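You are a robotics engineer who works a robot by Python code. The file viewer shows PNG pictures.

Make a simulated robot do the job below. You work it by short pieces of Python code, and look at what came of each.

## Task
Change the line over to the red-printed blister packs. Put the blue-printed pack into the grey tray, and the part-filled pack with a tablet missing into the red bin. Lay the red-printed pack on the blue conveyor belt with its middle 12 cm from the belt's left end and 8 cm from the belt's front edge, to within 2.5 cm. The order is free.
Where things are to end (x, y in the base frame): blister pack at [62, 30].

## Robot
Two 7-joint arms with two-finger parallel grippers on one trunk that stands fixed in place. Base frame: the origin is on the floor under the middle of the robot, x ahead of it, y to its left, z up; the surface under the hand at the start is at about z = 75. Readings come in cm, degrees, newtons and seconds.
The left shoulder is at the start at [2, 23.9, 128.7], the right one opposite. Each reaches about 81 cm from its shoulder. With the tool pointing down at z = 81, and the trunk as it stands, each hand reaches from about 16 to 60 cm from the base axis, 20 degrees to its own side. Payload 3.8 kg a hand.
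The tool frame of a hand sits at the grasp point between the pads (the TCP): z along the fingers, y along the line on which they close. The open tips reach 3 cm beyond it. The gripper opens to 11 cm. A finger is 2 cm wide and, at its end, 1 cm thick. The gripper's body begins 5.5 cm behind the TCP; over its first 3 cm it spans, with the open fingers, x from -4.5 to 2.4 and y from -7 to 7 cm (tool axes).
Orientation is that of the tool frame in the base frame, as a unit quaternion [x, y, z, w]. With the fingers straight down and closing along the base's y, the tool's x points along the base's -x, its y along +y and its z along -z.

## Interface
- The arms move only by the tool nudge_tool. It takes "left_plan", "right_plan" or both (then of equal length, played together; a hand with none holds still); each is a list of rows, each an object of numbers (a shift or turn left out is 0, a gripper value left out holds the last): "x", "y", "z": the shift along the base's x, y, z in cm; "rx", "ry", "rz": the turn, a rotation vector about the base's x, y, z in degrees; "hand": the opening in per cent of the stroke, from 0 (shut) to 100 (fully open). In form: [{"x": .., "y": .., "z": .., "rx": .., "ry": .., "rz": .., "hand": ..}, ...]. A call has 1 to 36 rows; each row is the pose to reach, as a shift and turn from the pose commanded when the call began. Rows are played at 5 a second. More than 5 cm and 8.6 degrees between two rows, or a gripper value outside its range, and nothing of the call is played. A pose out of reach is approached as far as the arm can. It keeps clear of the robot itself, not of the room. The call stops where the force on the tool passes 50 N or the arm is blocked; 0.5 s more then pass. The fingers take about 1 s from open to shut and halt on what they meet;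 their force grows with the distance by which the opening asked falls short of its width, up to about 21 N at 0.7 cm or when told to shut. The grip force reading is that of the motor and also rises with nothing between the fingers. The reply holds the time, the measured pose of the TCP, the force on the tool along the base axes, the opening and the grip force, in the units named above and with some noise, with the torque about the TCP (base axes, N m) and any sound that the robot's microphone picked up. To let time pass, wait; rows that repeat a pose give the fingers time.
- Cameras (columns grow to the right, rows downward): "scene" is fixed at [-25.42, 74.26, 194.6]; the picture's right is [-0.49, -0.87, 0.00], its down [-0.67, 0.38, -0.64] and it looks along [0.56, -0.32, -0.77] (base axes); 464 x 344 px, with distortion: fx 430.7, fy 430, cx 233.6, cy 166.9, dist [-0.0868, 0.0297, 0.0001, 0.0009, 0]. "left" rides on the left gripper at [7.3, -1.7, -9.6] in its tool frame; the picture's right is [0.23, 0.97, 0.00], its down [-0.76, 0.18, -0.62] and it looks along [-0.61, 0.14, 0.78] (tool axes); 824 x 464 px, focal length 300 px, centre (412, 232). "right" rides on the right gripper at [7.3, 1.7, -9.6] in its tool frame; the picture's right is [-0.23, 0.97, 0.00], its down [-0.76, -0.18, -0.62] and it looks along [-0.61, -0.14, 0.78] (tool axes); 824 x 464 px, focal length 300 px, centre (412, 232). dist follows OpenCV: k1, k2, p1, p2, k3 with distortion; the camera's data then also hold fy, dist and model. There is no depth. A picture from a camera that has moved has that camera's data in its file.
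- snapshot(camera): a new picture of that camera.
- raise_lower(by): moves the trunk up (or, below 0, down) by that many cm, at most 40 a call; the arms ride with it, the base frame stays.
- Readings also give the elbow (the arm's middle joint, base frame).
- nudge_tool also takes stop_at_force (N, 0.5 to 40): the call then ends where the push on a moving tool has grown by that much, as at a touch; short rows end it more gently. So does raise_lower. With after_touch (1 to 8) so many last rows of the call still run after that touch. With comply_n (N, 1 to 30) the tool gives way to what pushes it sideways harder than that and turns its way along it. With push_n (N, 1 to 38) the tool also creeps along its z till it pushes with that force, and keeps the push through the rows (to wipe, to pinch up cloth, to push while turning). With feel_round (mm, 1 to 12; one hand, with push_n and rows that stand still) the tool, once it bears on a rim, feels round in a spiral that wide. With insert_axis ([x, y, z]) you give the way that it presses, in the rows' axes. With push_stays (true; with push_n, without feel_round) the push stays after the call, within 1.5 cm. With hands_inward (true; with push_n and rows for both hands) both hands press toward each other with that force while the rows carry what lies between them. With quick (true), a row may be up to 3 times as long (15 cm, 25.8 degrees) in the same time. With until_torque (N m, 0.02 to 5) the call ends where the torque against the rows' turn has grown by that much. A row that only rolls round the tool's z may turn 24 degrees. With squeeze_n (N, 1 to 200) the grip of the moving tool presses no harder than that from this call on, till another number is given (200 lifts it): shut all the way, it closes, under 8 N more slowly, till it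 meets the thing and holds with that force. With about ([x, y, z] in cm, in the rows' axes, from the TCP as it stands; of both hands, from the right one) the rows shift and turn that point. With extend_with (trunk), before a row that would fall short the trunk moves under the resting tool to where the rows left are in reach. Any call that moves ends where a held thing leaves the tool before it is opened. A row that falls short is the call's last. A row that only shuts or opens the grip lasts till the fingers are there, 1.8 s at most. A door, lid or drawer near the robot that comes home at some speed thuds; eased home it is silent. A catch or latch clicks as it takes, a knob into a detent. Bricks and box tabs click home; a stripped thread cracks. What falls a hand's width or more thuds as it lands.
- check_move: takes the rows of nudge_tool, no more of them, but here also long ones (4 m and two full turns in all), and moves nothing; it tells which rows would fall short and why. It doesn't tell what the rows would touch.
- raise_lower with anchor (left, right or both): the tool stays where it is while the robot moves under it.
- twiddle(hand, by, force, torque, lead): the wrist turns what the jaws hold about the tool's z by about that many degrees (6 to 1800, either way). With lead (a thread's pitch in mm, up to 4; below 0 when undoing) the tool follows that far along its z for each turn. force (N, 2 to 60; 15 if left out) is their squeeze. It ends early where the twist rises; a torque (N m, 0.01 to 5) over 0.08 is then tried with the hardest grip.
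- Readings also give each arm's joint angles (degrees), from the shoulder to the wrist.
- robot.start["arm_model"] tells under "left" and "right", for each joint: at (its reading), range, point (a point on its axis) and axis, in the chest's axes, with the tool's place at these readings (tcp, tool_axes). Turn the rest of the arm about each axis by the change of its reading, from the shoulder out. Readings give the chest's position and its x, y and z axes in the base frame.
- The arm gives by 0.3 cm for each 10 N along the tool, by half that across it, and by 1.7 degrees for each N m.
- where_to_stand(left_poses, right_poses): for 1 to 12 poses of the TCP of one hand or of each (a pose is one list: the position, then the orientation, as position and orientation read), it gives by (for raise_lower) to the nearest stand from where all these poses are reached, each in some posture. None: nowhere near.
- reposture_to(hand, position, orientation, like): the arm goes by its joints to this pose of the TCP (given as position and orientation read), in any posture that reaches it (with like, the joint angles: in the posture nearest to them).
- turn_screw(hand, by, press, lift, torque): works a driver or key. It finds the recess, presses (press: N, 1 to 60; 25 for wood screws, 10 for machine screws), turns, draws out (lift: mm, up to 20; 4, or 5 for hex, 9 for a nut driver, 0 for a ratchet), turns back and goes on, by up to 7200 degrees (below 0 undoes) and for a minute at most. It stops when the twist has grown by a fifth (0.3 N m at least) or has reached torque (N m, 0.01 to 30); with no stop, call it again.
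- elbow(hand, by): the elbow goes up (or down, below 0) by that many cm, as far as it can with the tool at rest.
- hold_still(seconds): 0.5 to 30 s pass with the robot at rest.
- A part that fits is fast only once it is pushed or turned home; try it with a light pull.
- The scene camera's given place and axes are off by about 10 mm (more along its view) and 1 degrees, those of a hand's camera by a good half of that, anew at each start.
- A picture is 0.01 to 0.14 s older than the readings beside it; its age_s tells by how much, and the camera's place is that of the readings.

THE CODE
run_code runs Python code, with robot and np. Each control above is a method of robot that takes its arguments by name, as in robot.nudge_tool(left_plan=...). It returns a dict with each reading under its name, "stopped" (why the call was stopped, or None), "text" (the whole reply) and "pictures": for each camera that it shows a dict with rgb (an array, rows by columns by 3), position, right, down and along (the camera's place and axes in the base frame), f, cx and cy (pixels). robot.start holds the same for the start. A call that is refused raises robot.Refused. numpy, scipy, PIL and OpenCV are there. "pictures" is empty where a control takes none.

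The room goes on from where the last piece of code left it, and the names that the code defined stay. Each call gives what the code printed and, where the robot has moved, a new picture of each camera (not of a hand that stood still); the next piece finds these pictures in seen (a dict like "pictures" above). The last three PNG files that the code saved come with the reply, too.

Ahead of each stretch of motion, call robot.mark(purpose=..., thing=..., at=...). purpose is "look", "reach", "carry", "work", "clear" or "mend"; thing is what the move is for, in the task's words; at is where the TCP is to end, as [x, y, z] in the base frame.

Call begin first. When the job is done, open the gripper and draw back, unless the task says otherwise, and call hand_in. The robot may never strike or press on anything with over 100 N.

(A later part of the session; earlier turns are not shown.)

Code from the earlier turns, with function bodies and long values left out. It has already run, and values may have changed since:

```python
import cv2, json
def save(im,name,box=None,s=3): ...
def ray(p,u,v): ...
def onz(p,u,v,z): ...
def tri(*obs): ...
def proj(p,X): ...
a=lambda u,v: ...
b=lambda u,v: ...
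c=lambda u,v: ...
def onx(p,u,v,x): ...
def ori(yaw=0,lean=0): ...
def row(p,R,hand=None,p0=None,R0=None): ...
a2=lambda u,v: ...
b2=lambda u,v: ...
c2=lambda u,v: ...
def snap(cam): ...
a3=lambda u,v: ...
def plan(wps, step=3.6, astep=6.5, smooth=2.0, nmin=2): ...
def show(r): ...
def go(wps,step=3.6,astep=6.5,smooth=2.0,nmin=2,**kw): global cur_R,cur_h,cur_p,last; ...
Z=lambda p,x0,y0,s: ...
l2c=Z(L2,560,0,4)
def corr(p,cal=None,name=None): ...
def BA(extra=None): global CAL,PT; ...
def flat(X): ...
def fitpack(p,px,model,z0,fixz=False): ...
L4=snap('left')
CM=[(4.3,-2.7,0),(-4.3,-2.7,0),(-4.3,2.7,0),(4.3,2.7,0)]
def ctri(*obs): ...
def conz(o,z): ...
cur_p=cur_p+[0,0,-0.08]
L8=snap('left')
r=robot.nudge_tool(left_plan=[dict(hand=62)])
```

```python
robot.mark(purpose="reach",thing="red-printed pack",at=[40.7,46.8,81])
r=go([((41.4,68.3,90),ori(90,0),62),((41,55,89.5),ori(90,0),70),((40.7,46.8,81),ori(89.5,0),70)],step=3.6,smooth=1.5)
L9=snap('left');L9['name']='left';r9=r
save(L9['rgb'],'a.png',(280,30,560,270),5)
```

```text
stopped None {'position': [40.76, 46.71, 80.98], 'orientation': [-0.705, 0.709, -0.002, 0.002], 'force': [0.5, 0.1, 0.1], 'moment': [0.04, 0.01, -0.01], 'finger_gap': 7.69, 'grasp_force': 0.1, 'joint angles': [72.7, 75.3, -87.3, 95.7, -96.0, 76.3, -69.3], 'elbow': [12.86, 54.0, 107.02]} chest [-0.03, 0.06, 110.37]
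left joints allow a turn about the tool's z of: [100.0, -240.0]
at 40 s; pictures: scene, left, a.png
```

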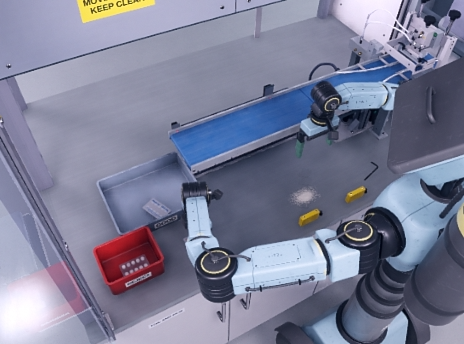

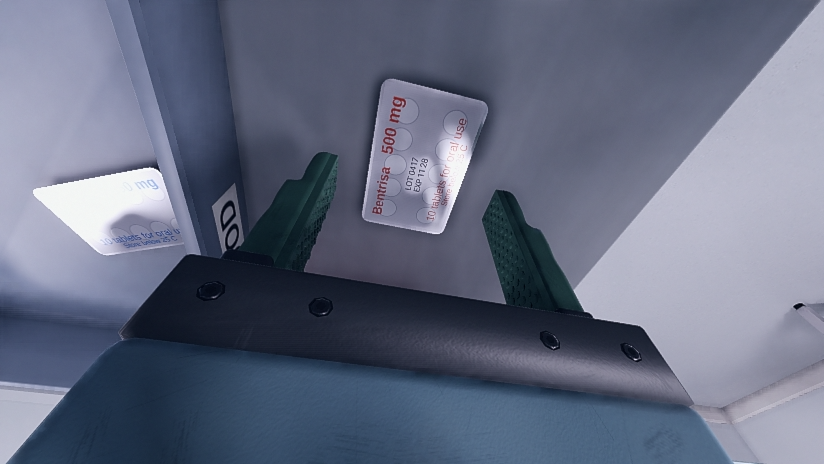

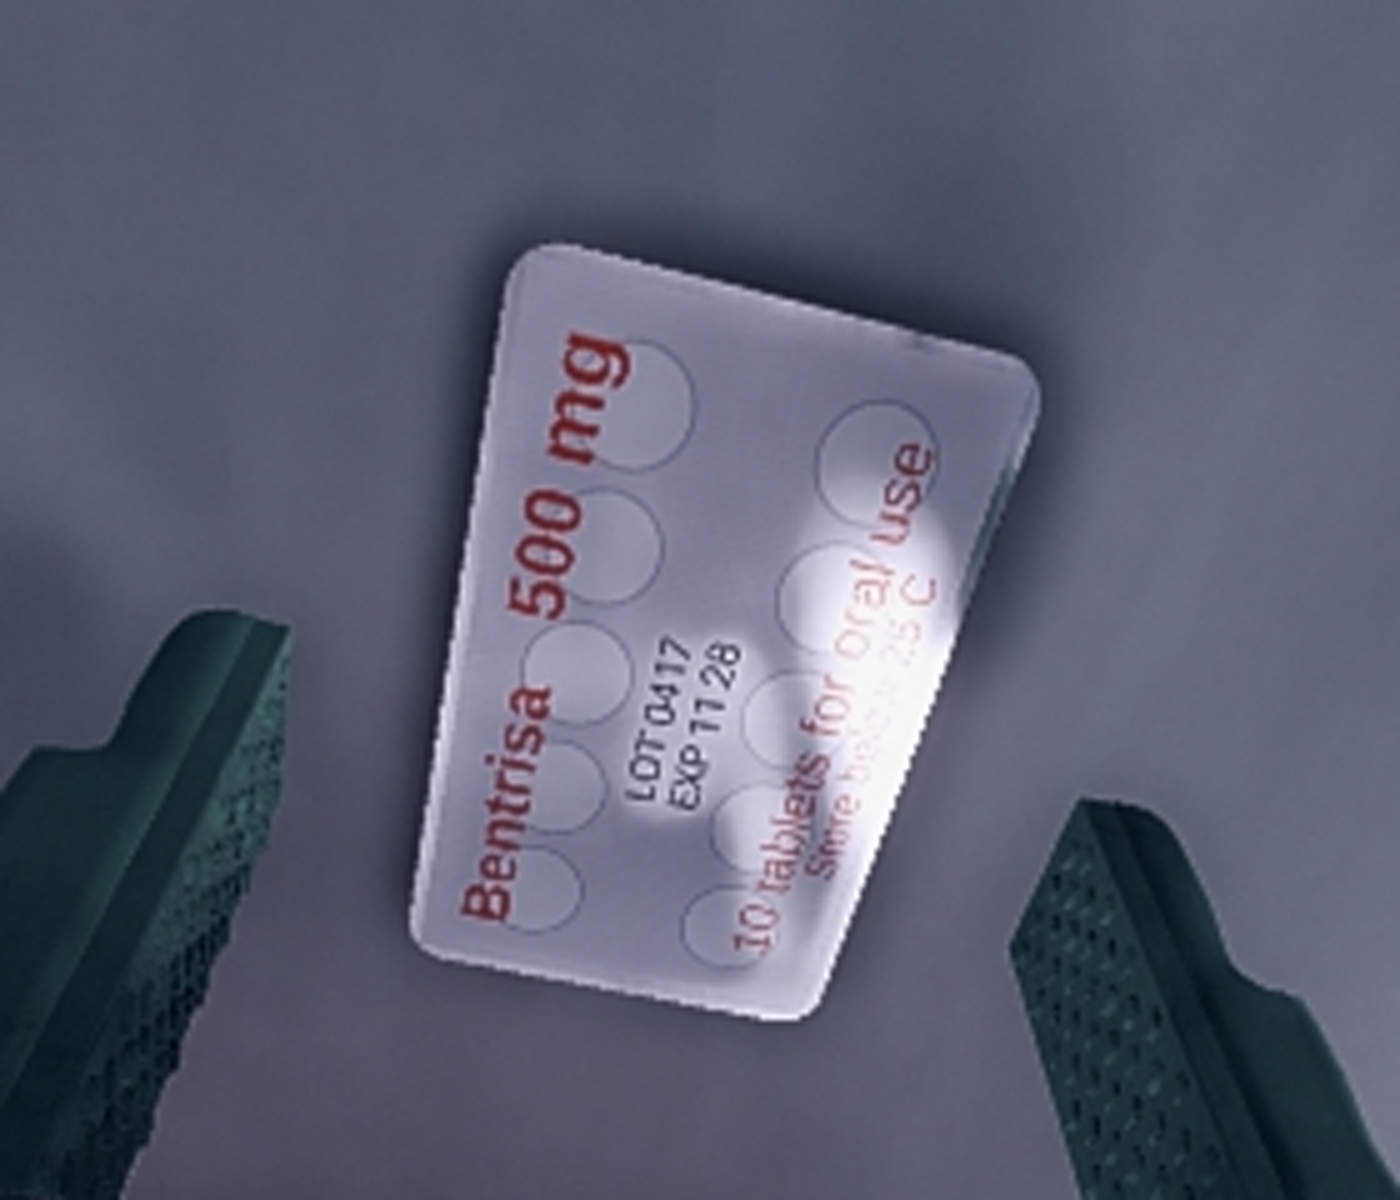

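```python
f9=fitpack(L9,[(280+u/5,30+v/5) for u,v in [(405,950),(513,231),(1055,364),(812,1029)]],CM,75.4)
off=cur_p-np.array(r9['left_position'])
g=np.array([f9[0],f9[1],78.03])
assert np.linalg.norm(g[:2]-[40.7,46.8])<1 and abs(f9[3]-90)<4
robot.mark(purpose="reach",thing="red-printed pack",at=g.round(1).tolist())
r=go([(g+off,ori(f9[3],0),65)],step=0.6,stop_at_force=6)
im=snap('left')['rgb'].astype(int)
red=((im[...,0]-im[...,2])>30)[90:250,355:480].sum();print('red px',red)
if red>200:
    r=robot.nudge_tool(left_plan=[dict(hand=0)],squeeze_n=10); cur_h=0; show(r)
L10=snap('left');L10['name']='left';r10=r
save(L10['rgb'],'a.png',(280,50,560,290),5)
```

```text
[40.49 47.03 75.33 90.22] 0.3
stopped None {'position': [40.45, 47.13, 78.14], 'orientation': [0.709, -0.706, 0.0, -0.001], 'force': [0.0, -0.2, -0.5], 'moment': [0.02, -0.01, 0.03], 'finger_gap': 7.08, 'grasp_force': 0.1, 'joint angles': [69.6, 74.2, -88.4, 93.5, -97.0, 72.3, -69.5], 'elbow': [12.85, 54.44, 106.53]} chest [-0.03, 0.06, 110.37]
left joints allow a turn about the tool's z of: [100.0, -240.0]
red px 286
stopped None {'position': [40.46, 47.13, 78.13], 'orientation': [0.709, -0.706, 0.0, -0.001], 'force': [0.7, 0.0, 0.0], 'mean force': [-0.04, 0.02, -0.03], 'moment': [0.0, -0.02, -0.01], 'finger_gap': 5.33, 'grasp_force': 10.2, 'joint angles': [69.6, 74.2, -88.4, 93.5, -97.0, 72.3, -69.5], 'elbow': [12.85, 54.44, 106.53]} chest [-0.03, 0.06, 110.37]
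left joints allow a turn about the tool's z of: [100.0, -240.0]
at 43 s; pictures: scene, left, a.png
```

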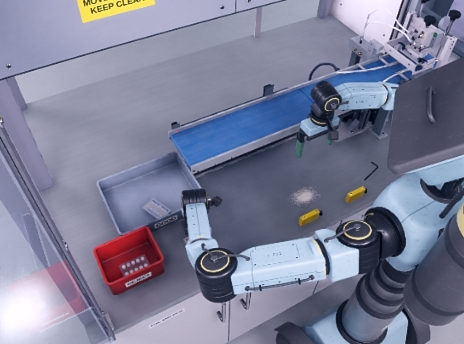

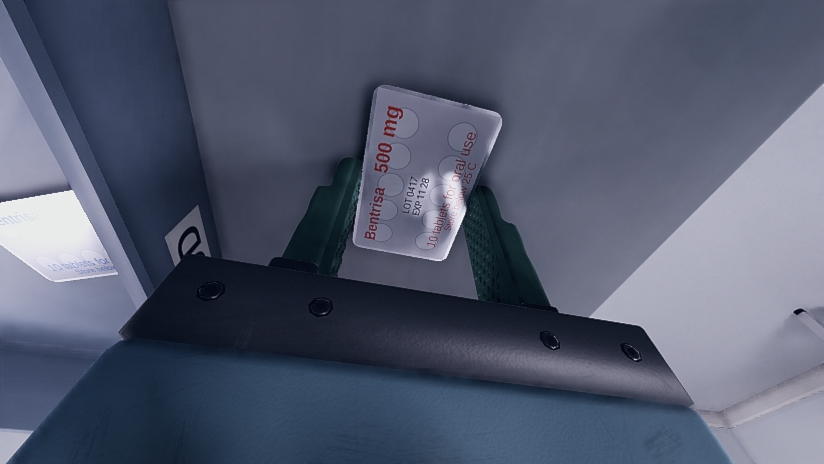

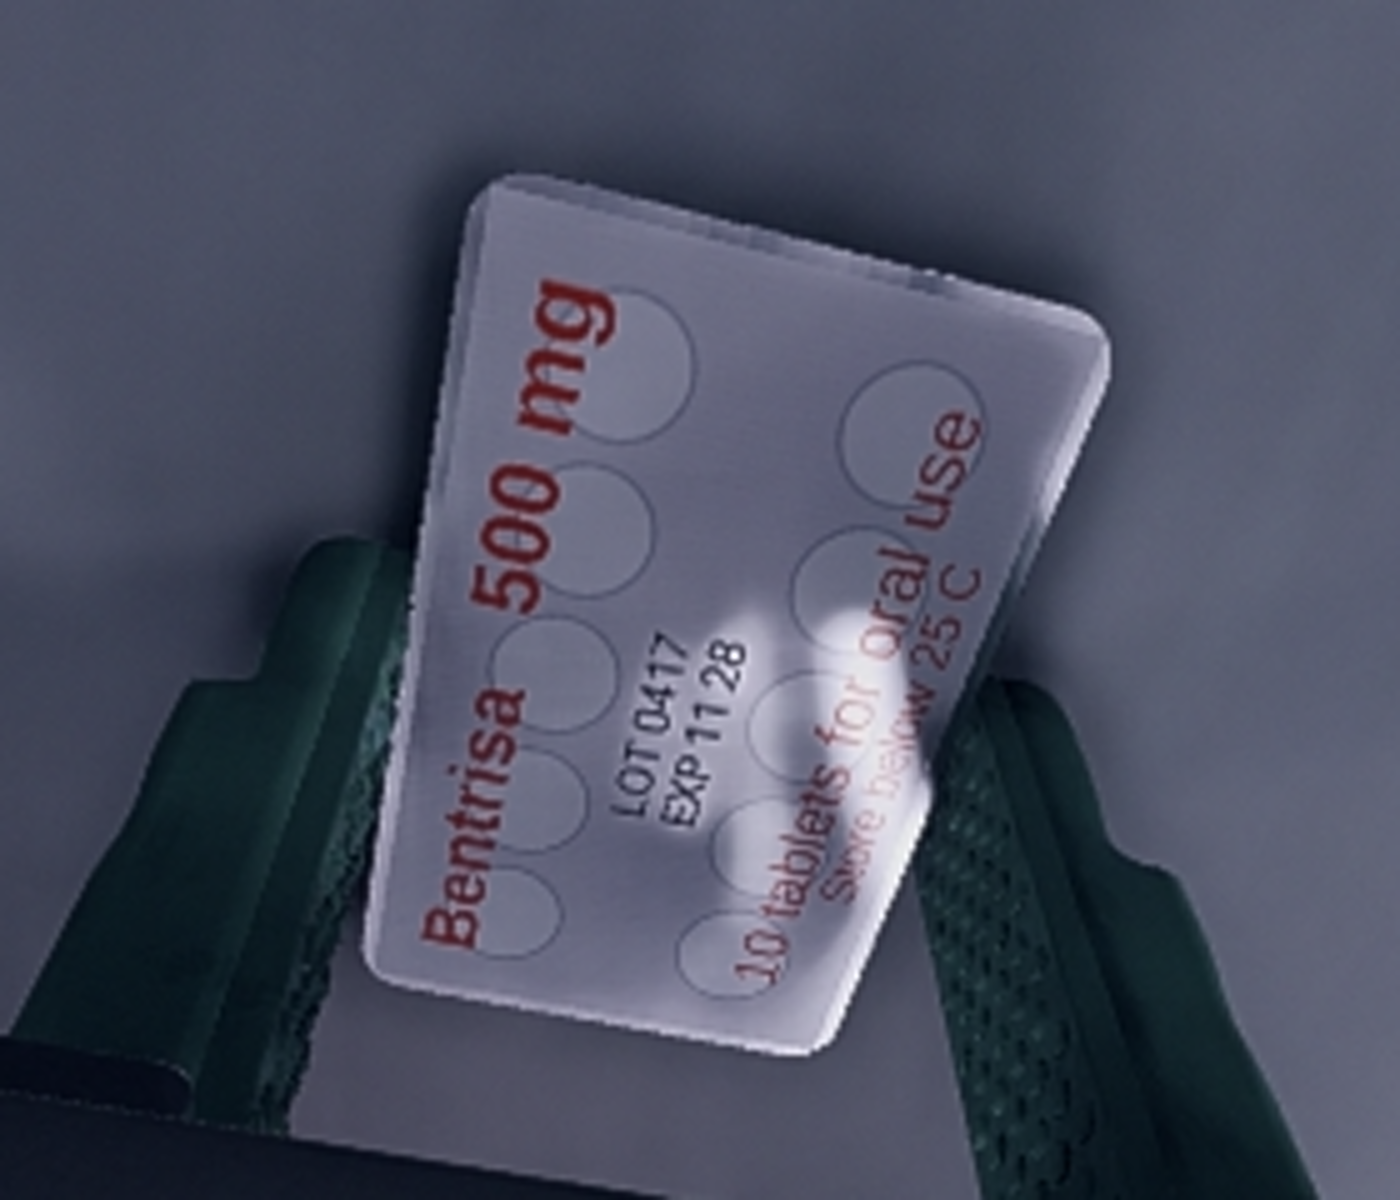

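```python
f10=fitpack(L10,[(280+u/5,50+v/5) for u,v in [(358,976),(475,160),(1128,317),(824,1062)]],CM,75.4)
robot.mark(purpose="carry",thing="red-printed pack",at=[62,30,98])
r=go([((43,44,101),ori(90,0),None),((62,30,101.3),ori(90,0),None),((62,30,98.8),ori(90,0),None)],step=3.4,smooth=1.5)
L11=snap('left');L11['name']='left';r11=r
```

```text
[40.39 46.96 75.4  90.42] 0.52
stopped None {'position': [61.97, 29.93, 98.82], 'orientation': [0.709, -0.706, 0.0, -0.002], 'force': [-0.5, -0.5, 0.5], 'moment': [0.0, -0.01, 0.02], 'finger_gap': 5.33, 'grasp_force': 10.2, 'joint angles': [94.2, 23.2, -80.5, 37.0, -96.8, 99.7, -76.3], 'elbow': [32.78, 33.92, 113.03]} chest [-0.03, 0.06, 110.39]
left joints allow a turn about the tool's z of: [90.0, -250.0]
at 47 s; pictures: scene, left
```

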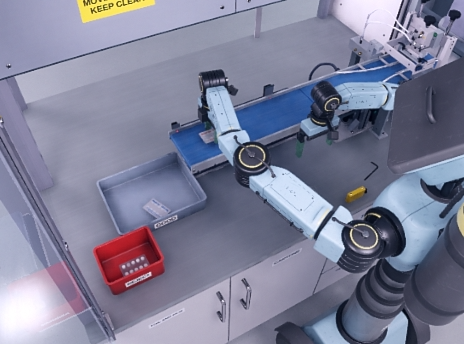

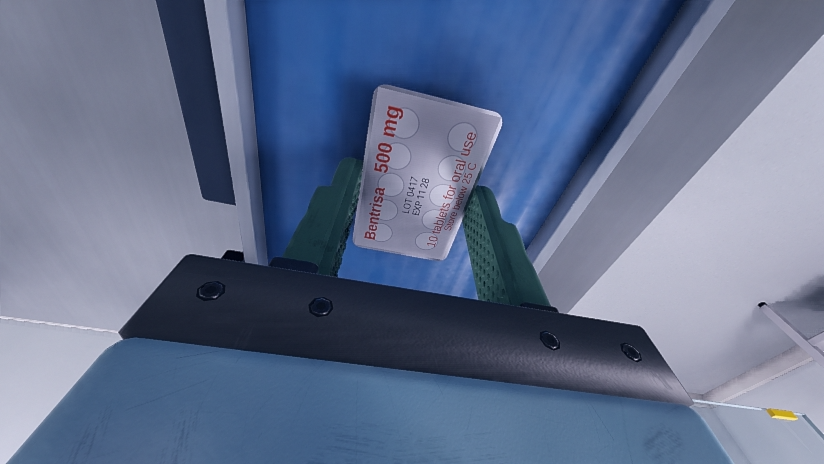

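```python
print('front',[conz((L11,u,v),94.8) for u,v in [(688,0),(527,247)]],'back',[conz((L11,u,v),94.8) for u,v in [(246,0),(266,255)]])
print('left end',conz(l2c(712,738),94.6),conz(l2c(62,1125),94.6),conz((L4,666,347),94.7),conz(c(568,739),93.9),conz(b(1358,541),94.5),conz(a3(105,410),94.2),conz(a3(300,725),94.2))
f11=fitpack(L11,[(280+u/5,50+v/5) for u,v in [(358,976),(475,160),(1128,317),(824,1062)]],CM,96)
```

```text
front [array([54. , 20.5, 94.8]), array([54.1, 32.8, 94.8])] back [array([69.6, 24.2, 94.8]), array([69.7, 37.3, 94.8])]
left end [54.2 41.5 94.6] [68.1 41.6 94.6] [67.7 41.2 94.7] [55.8 41.9 93.9] [54.8 41.6 94.5] [69.9 41.7 94.2] [54.6 41.9 94.2]
[61.78 29.76 96.05 90.41] 0.51
at 47 s; pictures: none, as the robot has not moved
```

```python
r=go([((62.15,30.1,97.85),ori(90,0),None)],step=0.35,stop_at_force=3)
robot.mark(purpose="clear",thing="red-printed pack",at=[50,30,110])
r=robot.nudge_tool(left_plan=[dict(hand=72)]); cur_h=72; show(r)
L12=snap('left');L12['name']='left'
r=go([((61.6,30.1,102.5),ori(90,0),85),((50,30,110),ori(90,0),100)],step=3.2,smooth=1.2)
L13=snap('left');L13['name']='left'
m=np.mean([snap('scene')['rgb'].astype(float) for i in range(4)],0).astype(np.uint8)
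save(m,'a.png',(70,90,300,310),5)
save(L13['rgb'],'b.png',(160,0,420,160),5)
```

```text
stopped None {'position': [62.21, 30.06, 97.85], 'orientation': [0.709, -0.706, 0.0, -0.001], 'force': [0.7, -0.3, 0.0], 'moment': [0.04, -0.01, 0.0], 'finger_gap': 5.33, 'grasp_force': 10.2, 'joint angles': [93.4, 22.9, -80.7, 36.2, -96.9, 98.7, -76.8], 'elbow': [32.56, 33.77, 112.83]} chest [-0.03, 0.07, 110.39]
left joints allow a turn about the tool's z of: [90.0, -250.0]
stopped None {'position': [62.21, 30.06, 97.84], 'orientation': [0.709, -0.706, 0.0, -0.001], 'force': [0.2, -0.8, 0.1], 'mean force': [0.0, -0.33, 0.24], 'moment': [0.03, 0.07, 0.0], 'finger_gap': 7.92, 'grasp_force': 0.0, 'joint angles': [93.4, 23.0, -80.7, 36.3, -96.9, 98.7, -76.8], 'elbow': [32.56, 33.77, 112.83]} chest [-0.03, 0.06, 110.39]
left joints allow a turn about the tool's z of: [90.0, -250.0]
stopped None {'position': [50.03, 30.01, 109.9], 'orientation': [0.708, -0.706, 0.0, 0.001], 'force': [0.5, 0.4, -0.1], 'moment': [0.02, 0.01, -0.03], 'finger_gap': 10.95, 'grasp_force': 0.0, 'joint angles': [112.6, 44.2, -92.5, 78.4, -76.5, 106.1, -54.0], 'elbow': [25.52, 44.59, 120.03]} chest [0.02, -0.0, 110.49]
left joints allow a turn about the tool's z of: [120.0, -230.0]
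at 51 s; pictures: scene, left, a.png, b.png
```

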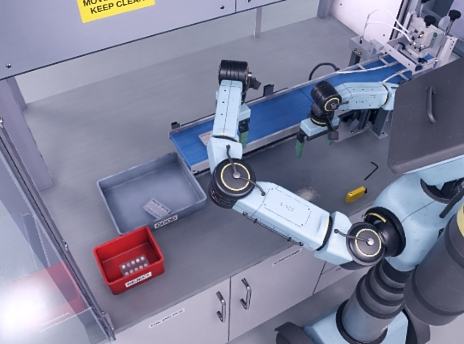

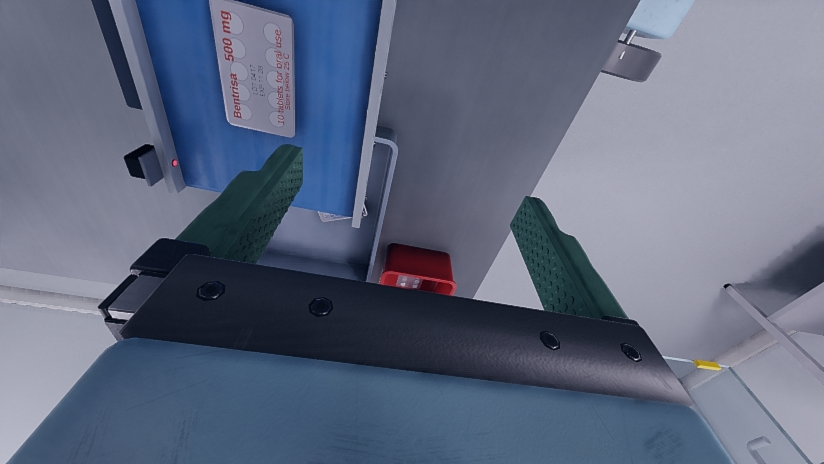

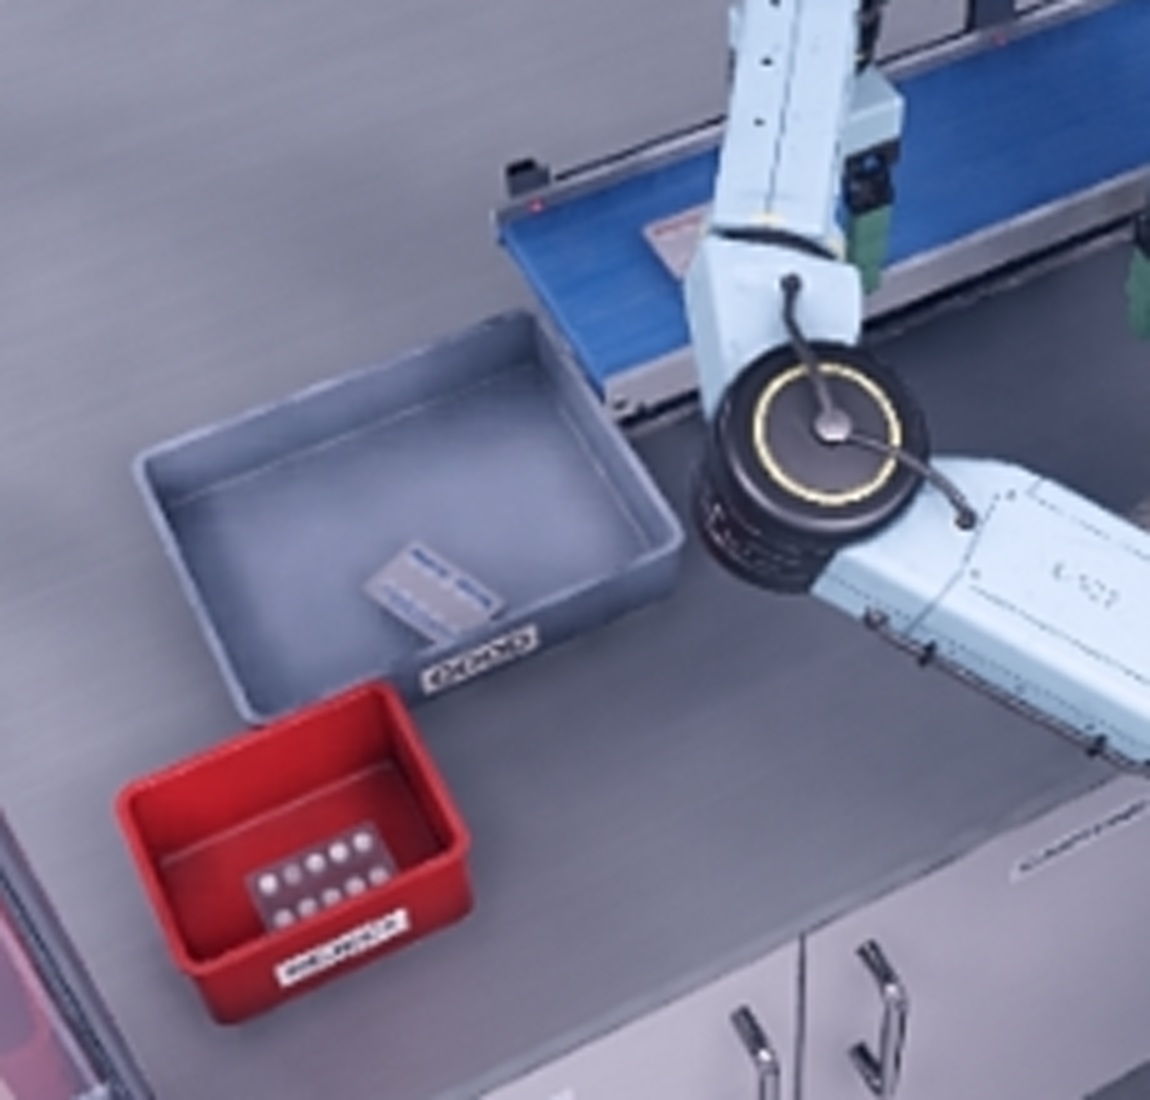

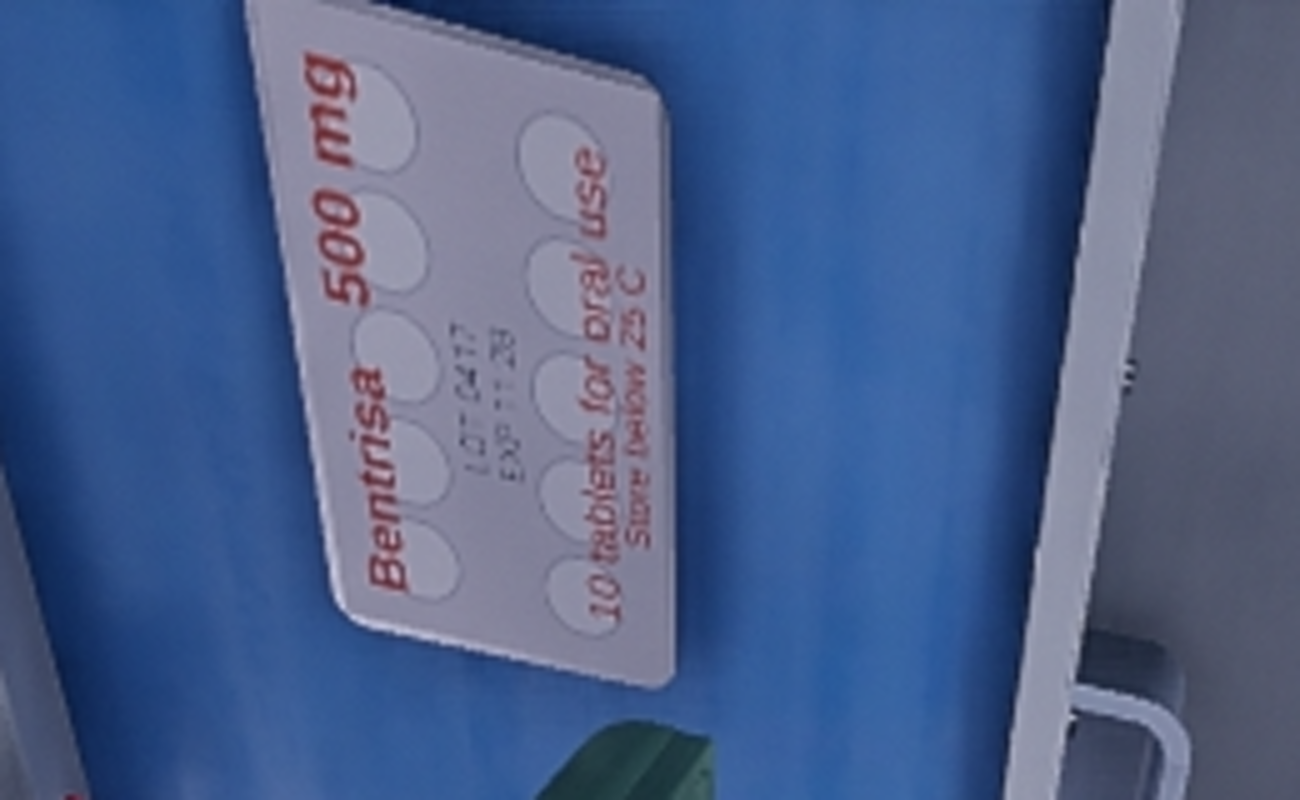

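```python
f=fitpack(L13,[(160+u/5,v/5) for u,v in [(337,622),(668,77),(676,695),(396,358),(562,168)]],[CM[0],CM[2],CM[3],(0,-1.25,0),(-3,1.25,0)],95.2)
print('end',conz((L13,186,186),94.5),conz((L13,352,217),94.5),'front',conz((L13,382,0),95.6))
robot.hold_still(seconds=8)
L14=snap('left')
gr=lambda p:cv2.cvtColor(p['rgb'][:150,190:320],cv2.COLOR_RGB2GRAY).astype(np.float32)
print(cv2.phaseCorrelate(gr(L13),gr(L14)))
save(L14['rgb'],'a.png',None,1)
```

```text
[61.87 29.8  95.31 90.25] 0.3
end [69.7 41.7 94.5] [53.7 41.7 94.5] front [53.6 23.3 95.6]
((0.17601294234498255, -0.6620283075951079), 0.8902494416413483)
at 59 s; pictures: scene, a.png
```

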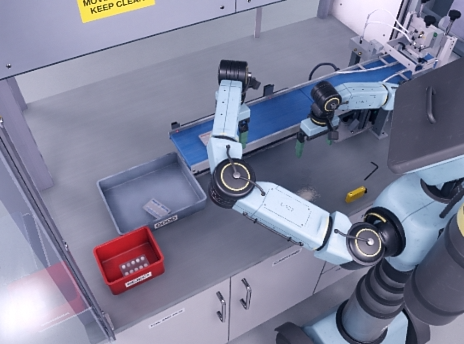

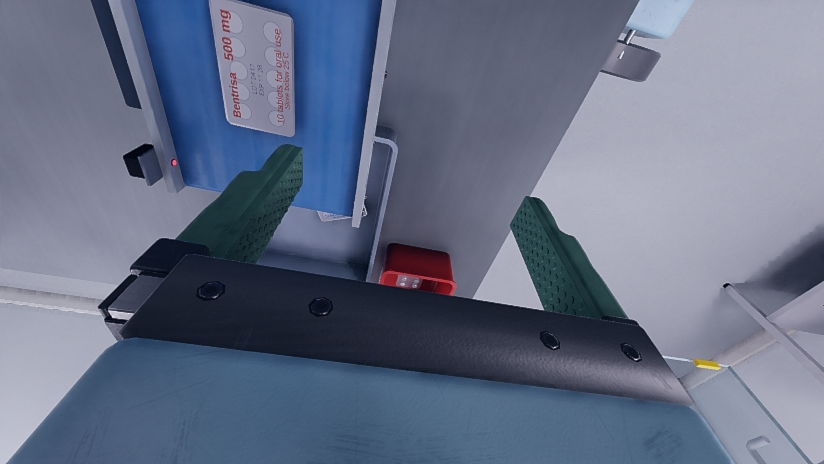

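Request:
hand_in()

```text
Handed in.
```

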